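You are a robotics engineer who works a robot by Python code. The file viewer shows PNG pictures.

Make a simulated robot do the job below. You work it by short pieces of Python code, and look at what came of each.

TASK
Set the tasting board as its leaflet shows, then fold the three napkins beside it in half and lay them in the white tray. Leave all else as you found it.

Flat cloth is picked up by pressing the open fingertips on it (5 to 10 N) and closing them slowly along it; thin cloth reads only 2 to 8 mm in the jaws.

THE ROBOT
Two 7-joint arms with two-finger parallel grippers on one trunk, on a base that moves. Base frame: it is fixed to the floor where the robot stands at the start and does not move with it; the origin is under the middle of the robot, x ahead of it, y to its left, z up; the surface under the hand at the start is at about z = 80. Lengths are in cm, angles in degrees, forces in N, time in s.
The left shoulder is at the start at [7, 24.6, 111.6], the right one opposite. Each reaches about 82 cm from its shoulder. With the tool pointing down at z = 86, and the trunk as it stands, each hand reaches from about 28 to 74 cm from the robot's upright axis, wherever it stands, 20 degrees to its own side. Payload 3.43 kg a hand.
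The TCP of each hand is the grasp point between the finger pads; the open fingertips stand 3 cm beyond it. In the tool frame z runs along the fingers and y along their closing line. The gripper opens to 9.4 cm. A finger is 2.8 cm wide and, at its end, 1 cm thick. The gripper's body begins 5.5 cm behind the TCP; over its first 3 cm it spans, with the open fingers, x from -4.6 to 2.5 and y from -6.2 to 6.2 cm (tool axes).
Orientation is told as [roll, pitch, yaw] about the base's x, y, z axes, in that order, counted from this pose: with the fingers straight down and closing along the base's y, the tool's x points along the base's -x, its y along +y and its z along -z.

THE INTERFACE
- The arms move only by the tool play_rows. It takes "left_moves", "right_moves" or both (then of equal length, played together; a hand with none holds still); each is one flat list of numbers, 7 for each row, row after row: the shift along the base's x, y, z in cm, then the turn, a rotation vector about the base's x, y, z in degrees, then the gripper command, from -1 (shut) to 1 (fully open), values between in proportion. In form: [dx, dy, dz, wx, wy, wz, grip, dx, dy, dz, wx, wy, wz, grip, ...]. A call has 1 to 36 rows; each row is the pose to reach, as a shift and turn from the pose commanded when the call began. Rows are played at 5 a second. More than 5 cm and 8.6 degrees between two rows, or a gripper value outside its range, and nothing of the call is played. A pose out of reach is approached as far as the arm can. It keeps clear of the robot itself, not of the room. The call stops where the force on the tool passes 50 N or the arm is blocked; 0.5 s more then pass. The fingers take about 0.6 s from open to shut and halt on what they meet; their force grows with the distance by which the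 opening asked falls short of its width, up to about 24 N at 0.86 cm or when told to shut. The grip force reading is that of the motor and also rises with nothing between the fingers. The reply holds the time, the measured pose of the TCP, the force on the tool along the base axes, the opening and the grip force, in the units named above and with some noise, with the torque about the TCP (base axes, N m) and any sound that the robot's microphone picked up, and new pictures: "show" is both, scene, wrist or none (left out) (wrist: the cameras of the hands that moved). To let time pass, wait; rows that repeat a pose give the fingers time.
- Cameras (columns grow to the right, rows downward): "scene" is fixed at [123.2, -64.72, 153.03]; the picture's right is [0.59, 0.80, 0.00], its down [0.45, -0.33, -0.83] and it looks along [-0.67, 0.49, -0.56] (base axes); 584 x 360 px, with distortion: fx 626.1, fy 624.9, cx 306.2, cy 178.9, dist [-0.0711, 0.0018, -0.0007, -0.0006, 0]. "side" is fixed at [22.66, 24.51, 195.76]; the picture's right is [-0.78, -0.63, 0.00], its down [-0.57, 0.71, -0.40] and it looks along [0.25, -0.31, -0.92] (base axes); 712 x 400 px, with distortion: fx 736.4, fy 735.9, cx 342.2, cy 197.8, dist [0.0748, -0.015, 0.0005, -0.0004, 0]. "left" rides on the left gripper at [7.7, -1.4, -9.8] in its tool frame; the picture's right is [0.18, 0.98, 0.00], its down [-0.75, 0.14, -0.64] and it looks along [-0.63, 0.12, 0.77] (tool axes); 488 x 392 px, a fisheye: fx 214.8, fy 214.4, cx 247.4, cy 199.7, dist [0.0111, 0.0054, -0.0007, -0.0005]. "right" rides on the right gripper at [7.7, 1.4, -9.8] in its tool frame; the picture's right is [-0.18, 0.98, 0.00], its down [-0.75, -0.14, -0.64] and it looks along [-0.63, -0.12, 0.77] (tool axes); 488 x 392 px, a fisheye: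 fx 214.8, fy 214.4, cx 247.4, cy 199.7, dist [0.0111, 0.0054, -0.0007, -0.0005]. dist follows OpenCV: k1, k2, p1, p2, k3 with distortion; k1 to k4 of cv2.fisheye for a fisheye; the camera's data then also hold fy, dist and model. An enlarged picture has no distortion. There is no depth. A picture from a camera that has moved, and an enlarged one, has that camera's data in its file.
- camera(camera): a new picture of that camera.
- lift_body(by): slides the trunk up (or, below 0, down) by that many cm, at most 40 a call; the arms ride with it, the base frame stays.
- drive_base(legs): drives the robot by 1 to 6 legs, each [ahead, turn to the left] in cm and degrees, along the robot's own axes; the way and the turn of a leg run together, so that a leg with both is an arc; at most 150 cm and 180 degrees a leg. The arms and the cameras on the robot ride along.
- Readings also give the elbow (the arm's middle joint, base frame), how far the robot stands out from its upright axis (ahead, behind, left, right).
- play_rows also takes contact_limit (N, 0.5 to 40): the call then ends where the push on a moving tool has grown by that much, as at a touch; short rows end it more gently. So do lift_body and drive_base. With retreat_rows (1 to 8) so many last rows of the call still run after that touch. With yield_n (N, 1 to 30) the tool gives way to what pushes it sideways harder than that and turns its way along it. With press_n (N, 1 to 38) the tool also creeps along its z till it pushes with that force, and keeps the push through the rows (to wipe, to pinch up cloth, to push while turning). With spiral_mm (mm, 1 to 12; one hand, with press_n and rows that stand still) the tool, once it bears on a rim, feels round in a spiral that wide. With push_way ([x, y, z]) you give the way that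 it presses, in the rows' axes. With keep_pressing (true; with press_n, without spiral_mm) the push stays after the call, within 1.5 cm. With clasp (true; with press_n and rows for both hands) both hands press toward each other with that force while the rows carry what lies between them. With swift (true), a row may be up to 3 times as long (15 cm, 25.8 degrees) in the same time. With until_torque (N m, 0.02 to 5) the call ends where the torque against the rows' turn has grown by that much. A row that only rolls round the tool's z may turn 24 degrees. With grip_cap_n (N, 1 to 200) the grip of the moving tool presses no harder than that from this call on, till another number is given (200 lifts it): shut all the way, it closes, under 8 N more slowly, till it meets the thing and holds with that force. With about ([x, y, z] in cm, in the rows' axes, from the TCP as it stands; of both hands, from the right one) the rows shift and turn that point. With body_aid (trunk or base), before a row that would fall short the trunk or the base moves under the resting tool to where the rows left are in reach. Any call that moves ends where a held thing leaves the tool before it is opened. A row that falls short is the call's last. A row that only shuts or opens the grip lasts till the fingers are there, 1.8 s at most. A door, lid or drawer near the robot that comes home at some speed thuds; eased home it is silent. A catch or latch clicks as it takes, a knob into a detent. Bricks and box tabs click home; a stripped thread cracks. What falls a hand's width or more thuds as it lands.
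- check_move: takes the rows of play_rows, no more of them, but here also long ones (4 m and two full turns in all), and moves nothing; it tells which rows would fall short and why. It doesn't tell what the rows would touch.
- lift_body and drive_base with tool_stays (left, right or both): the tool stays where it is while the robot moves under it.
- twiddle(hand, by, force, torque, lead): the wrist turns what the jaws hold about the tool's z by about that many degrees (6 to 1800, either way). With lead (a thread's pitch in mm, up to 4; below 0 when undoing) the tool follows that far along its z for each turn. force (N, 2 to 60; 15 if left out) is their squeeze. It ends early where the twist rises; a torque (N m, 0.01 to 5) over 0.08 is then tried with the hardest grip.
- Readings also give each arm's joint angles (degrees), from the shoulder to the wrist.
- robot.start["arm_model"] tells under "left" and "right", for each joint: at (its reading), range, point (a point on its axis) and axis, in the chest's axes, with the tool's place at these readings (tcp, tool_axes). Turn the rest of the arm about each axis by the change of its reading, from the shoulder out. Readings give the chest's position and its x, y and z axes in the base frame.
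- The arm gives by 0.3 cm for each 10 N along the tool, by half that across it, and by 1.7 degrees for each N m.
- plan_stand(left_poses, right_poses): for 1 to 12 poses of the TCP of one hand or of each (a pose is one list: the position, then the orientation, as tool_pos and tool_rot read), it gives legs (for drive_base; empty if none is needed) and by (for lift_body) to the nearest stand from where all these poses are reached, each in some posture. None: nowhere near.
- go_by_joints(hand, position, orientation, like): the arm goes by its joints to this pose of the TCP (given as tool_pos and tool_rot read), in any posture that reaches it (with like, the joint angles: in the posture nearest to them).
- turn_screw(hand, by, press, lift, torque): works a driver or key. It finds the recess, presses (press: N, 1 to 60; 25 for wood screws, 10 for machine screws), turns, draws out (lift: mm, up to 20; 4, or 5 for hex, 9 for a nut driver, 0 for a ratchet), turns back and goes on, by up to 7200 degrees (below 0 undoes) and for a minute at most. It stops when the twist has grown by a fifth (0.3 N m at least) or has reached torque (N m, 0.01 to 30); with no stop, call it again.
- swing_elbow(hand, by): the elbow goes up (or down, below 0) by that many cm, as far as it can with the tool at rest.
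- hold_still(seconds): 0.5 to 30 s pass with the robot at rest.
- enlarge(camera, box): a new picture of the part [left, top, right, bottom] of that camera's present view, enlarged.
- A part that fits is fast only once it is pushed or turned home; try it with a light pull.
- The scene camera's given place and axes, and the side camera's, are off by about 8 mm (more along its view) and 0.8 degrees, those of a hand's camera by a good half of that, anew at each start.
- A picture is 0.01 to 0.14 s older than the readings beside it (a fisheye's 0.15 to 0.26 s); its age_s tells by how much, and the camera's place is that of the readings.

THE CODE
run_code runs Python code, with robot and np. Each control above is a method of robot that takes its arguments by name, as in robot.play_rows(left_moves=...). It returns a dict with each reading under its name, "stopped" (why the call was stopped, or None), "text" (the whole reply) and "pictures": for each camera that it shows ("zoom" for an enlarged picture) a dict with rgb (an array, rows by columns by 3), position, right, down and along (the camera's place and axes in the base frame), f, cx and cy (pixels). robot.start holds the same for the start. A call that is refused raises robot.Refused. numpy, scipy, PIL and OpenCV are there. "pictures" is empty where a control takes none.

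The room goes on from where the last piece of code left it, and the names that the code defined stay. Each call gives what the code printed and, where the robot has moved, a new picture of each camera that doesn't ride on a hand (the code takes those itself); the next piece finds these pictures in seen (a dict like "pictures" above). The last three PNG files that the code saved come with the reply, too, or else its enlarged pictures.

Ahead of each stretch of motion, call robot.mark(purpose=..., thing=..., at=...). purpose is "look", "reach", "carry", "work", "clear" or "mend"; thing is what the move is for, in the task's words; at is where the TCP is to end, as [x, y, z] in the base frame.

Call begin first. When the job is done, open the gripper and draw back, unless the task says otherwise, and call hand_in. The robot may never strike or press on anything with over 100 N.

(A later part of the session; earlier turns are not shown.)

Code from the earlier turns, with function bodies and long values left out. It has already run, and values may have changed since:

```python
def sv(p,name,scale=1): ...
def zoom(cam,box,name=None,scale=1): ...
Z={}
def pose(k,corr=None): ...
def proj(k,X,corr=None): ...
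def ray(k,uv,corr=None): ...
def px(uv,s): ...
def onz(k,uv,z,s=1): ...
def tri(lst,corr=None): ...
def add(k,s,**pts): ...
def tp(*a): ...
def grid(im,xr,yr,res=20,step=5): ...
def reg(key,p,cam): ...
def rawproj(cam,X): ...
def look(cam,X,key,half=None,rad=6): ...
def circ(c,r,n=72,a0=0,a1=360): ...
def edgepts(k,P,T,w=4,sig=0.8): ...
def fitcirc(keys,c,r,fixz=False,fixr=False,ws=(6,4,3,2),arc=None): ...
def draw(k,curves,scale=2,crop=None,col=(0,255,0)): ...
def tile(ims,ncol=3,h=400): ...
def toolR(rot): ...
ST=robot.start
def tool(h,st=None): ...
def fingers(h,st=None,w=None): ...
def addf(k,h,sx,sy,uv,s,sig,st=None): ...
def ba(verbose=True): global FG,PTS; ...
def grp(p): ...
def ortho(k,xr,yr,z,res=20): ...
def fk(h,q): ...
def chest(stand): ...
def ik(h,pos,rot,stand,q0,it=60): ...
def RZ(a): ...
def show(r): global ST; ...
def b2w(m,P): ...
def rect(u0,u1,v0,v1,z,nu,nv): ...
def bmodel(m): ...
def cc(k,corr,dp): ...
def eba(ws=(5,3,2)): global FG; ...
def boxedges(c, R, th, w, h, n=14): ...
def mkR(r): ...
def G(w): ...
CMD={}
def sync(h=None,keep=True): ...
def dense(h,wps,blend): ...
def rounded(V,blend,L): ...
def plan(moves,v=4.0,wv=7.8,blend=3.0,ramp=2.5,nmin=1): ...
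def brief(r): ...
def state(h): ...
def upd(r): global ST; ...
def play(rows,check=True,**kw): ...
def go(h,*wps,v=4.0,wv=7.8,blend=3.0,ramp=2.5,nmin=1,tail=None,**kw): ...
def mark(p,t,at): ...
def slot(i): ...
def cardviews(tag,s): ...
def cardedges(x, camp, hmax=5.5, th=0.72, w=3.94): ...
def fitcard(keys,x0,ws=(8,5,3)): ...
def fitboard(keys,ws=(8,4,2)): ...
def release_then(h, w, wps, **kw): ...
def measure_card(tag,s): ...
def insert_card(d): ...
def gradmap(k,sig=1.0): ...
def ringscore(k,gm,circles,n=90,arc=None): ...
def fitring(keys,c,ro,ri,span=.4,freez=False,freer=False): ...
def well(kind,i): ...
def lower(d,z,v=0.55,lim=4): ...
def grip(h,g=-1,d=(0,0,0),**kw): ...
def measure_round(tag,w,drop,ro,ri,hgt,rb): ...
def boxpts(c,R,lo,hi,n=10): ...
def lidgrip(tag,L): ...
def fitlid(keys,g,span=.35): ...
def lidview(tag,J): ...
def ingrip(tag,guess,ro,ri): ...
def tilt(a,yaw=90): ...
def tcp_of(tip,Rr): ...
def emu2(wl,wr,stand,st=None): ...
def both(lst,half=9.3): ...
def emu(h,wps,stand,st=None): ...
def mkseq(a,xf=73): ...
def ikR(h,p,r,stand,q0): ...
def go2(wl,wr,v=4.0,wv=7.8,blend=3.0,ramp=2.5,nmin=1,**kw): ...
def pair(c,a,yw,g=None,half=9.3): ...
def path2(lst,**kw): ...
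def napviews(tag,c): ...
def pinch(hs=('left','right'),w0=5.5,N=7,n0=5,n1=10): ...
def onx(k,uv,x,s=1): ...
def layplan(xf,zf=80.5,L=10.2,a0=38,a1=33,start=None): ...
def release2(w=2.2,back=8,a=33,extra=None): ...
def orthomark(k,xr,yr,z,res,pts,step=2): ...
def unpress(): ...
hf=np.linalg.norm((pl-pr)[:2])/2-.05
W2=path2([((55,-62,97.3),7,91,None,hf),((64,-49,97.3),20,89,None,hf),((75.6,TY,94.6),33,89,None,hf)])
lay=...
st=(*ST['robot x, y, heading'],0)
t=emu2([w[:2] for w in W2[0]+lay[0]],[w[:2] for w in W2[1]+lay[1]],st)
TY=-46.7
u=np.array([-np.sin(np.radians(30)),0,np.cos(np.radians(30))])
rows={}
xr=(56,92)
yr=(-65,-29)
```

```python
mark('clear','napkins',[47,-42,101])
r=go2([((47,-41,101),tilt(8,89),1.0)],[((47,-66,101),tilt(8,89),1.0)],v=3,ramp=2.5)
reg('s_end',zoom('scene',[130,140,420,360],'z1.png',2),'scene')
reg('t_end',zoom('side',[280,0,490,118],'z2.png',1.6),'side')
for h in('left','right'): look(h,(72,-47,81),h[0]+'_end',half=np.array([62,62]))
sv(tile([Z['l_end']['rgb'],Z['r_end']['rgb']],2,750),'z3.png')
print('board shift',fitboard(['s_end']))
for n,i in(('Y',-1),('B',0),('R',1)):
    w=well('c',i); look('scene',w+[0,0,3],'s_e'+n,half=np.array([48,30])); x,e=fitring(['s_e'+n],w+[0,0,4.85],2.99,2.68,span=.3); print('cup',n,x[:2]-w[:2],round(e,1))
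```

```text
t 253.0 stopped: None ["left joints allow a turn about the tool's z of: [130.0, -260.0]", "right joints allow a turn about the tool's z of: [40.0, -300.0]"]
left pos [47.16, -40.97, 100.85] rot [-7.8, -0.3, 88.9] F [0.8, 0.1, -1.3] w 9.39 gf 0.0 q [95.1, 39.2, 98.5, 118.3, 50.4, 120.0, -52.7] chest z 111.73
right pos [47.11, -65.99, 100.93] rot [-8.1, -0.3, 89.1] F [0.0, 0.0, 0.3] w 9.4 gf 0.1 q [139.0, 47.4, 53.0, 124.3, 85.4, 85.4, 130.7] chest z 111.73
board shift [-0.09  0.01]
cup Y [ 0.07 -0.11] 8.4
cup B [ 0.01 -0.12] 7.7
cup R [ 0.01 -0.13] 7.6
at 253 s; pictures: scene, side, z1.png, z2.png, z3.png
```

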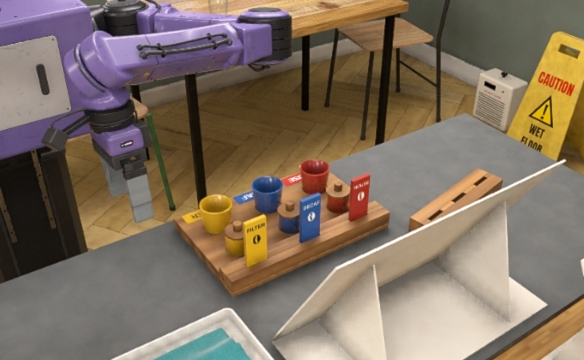

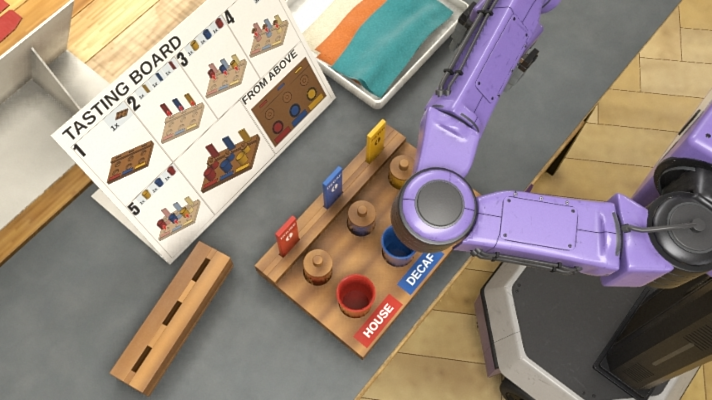

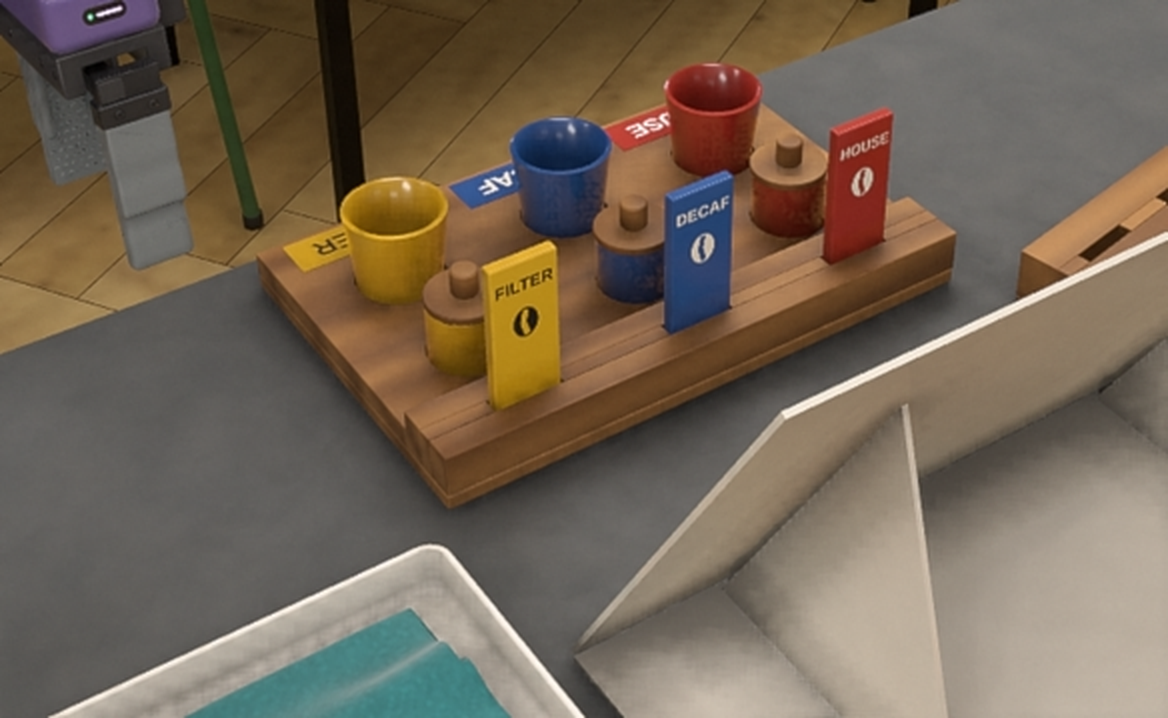

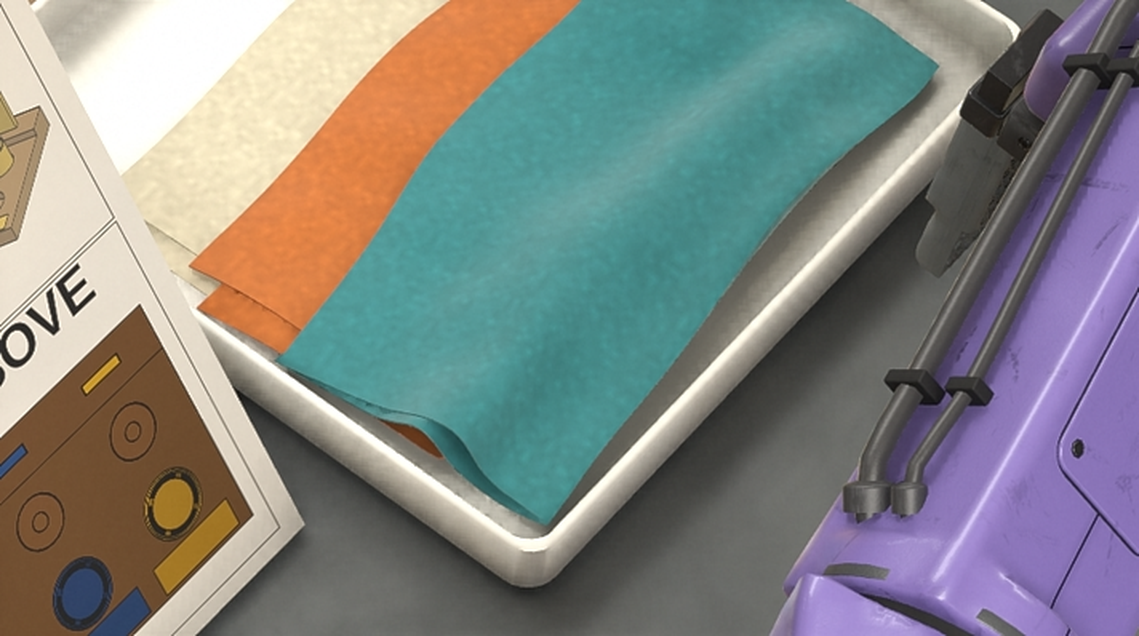

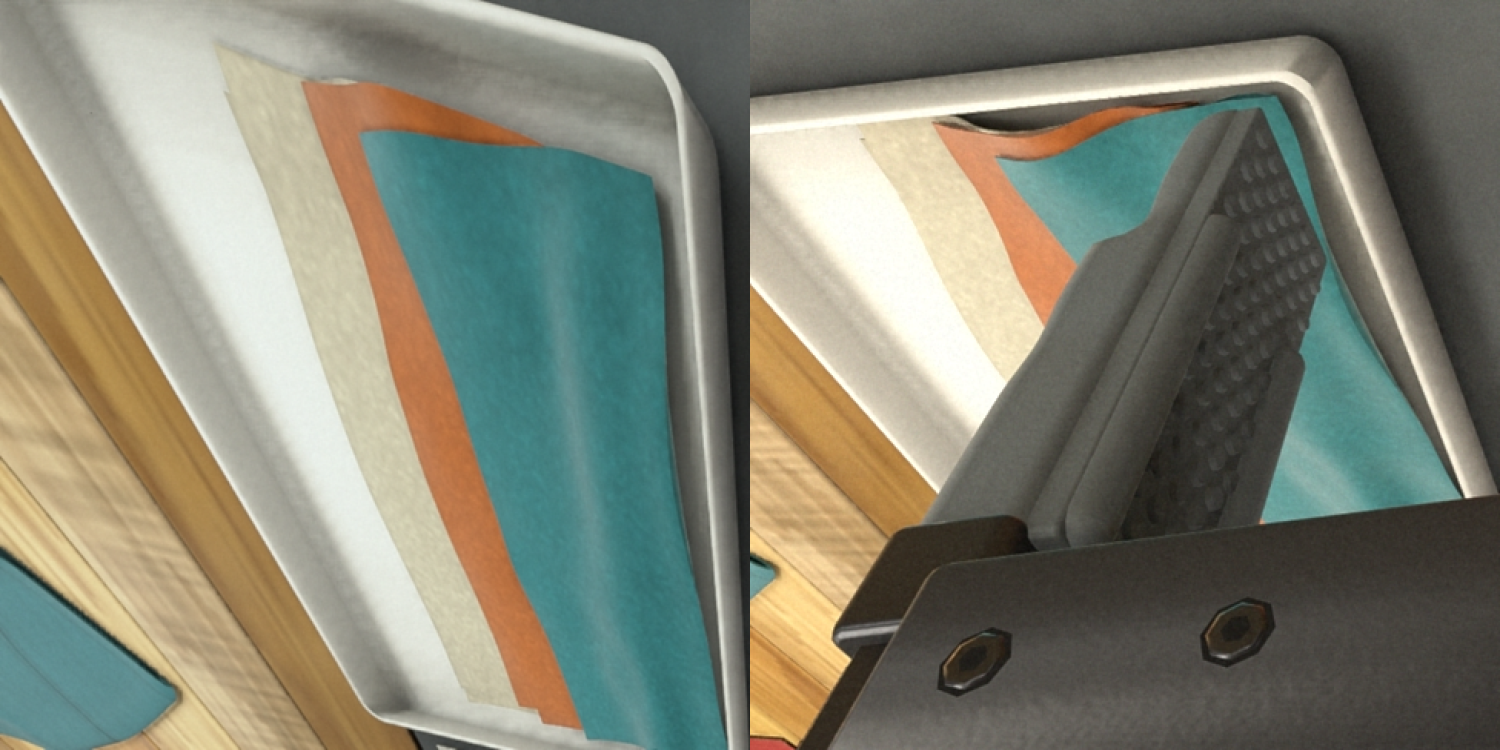

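Request:
hand_in()

```text
Handed in.
```

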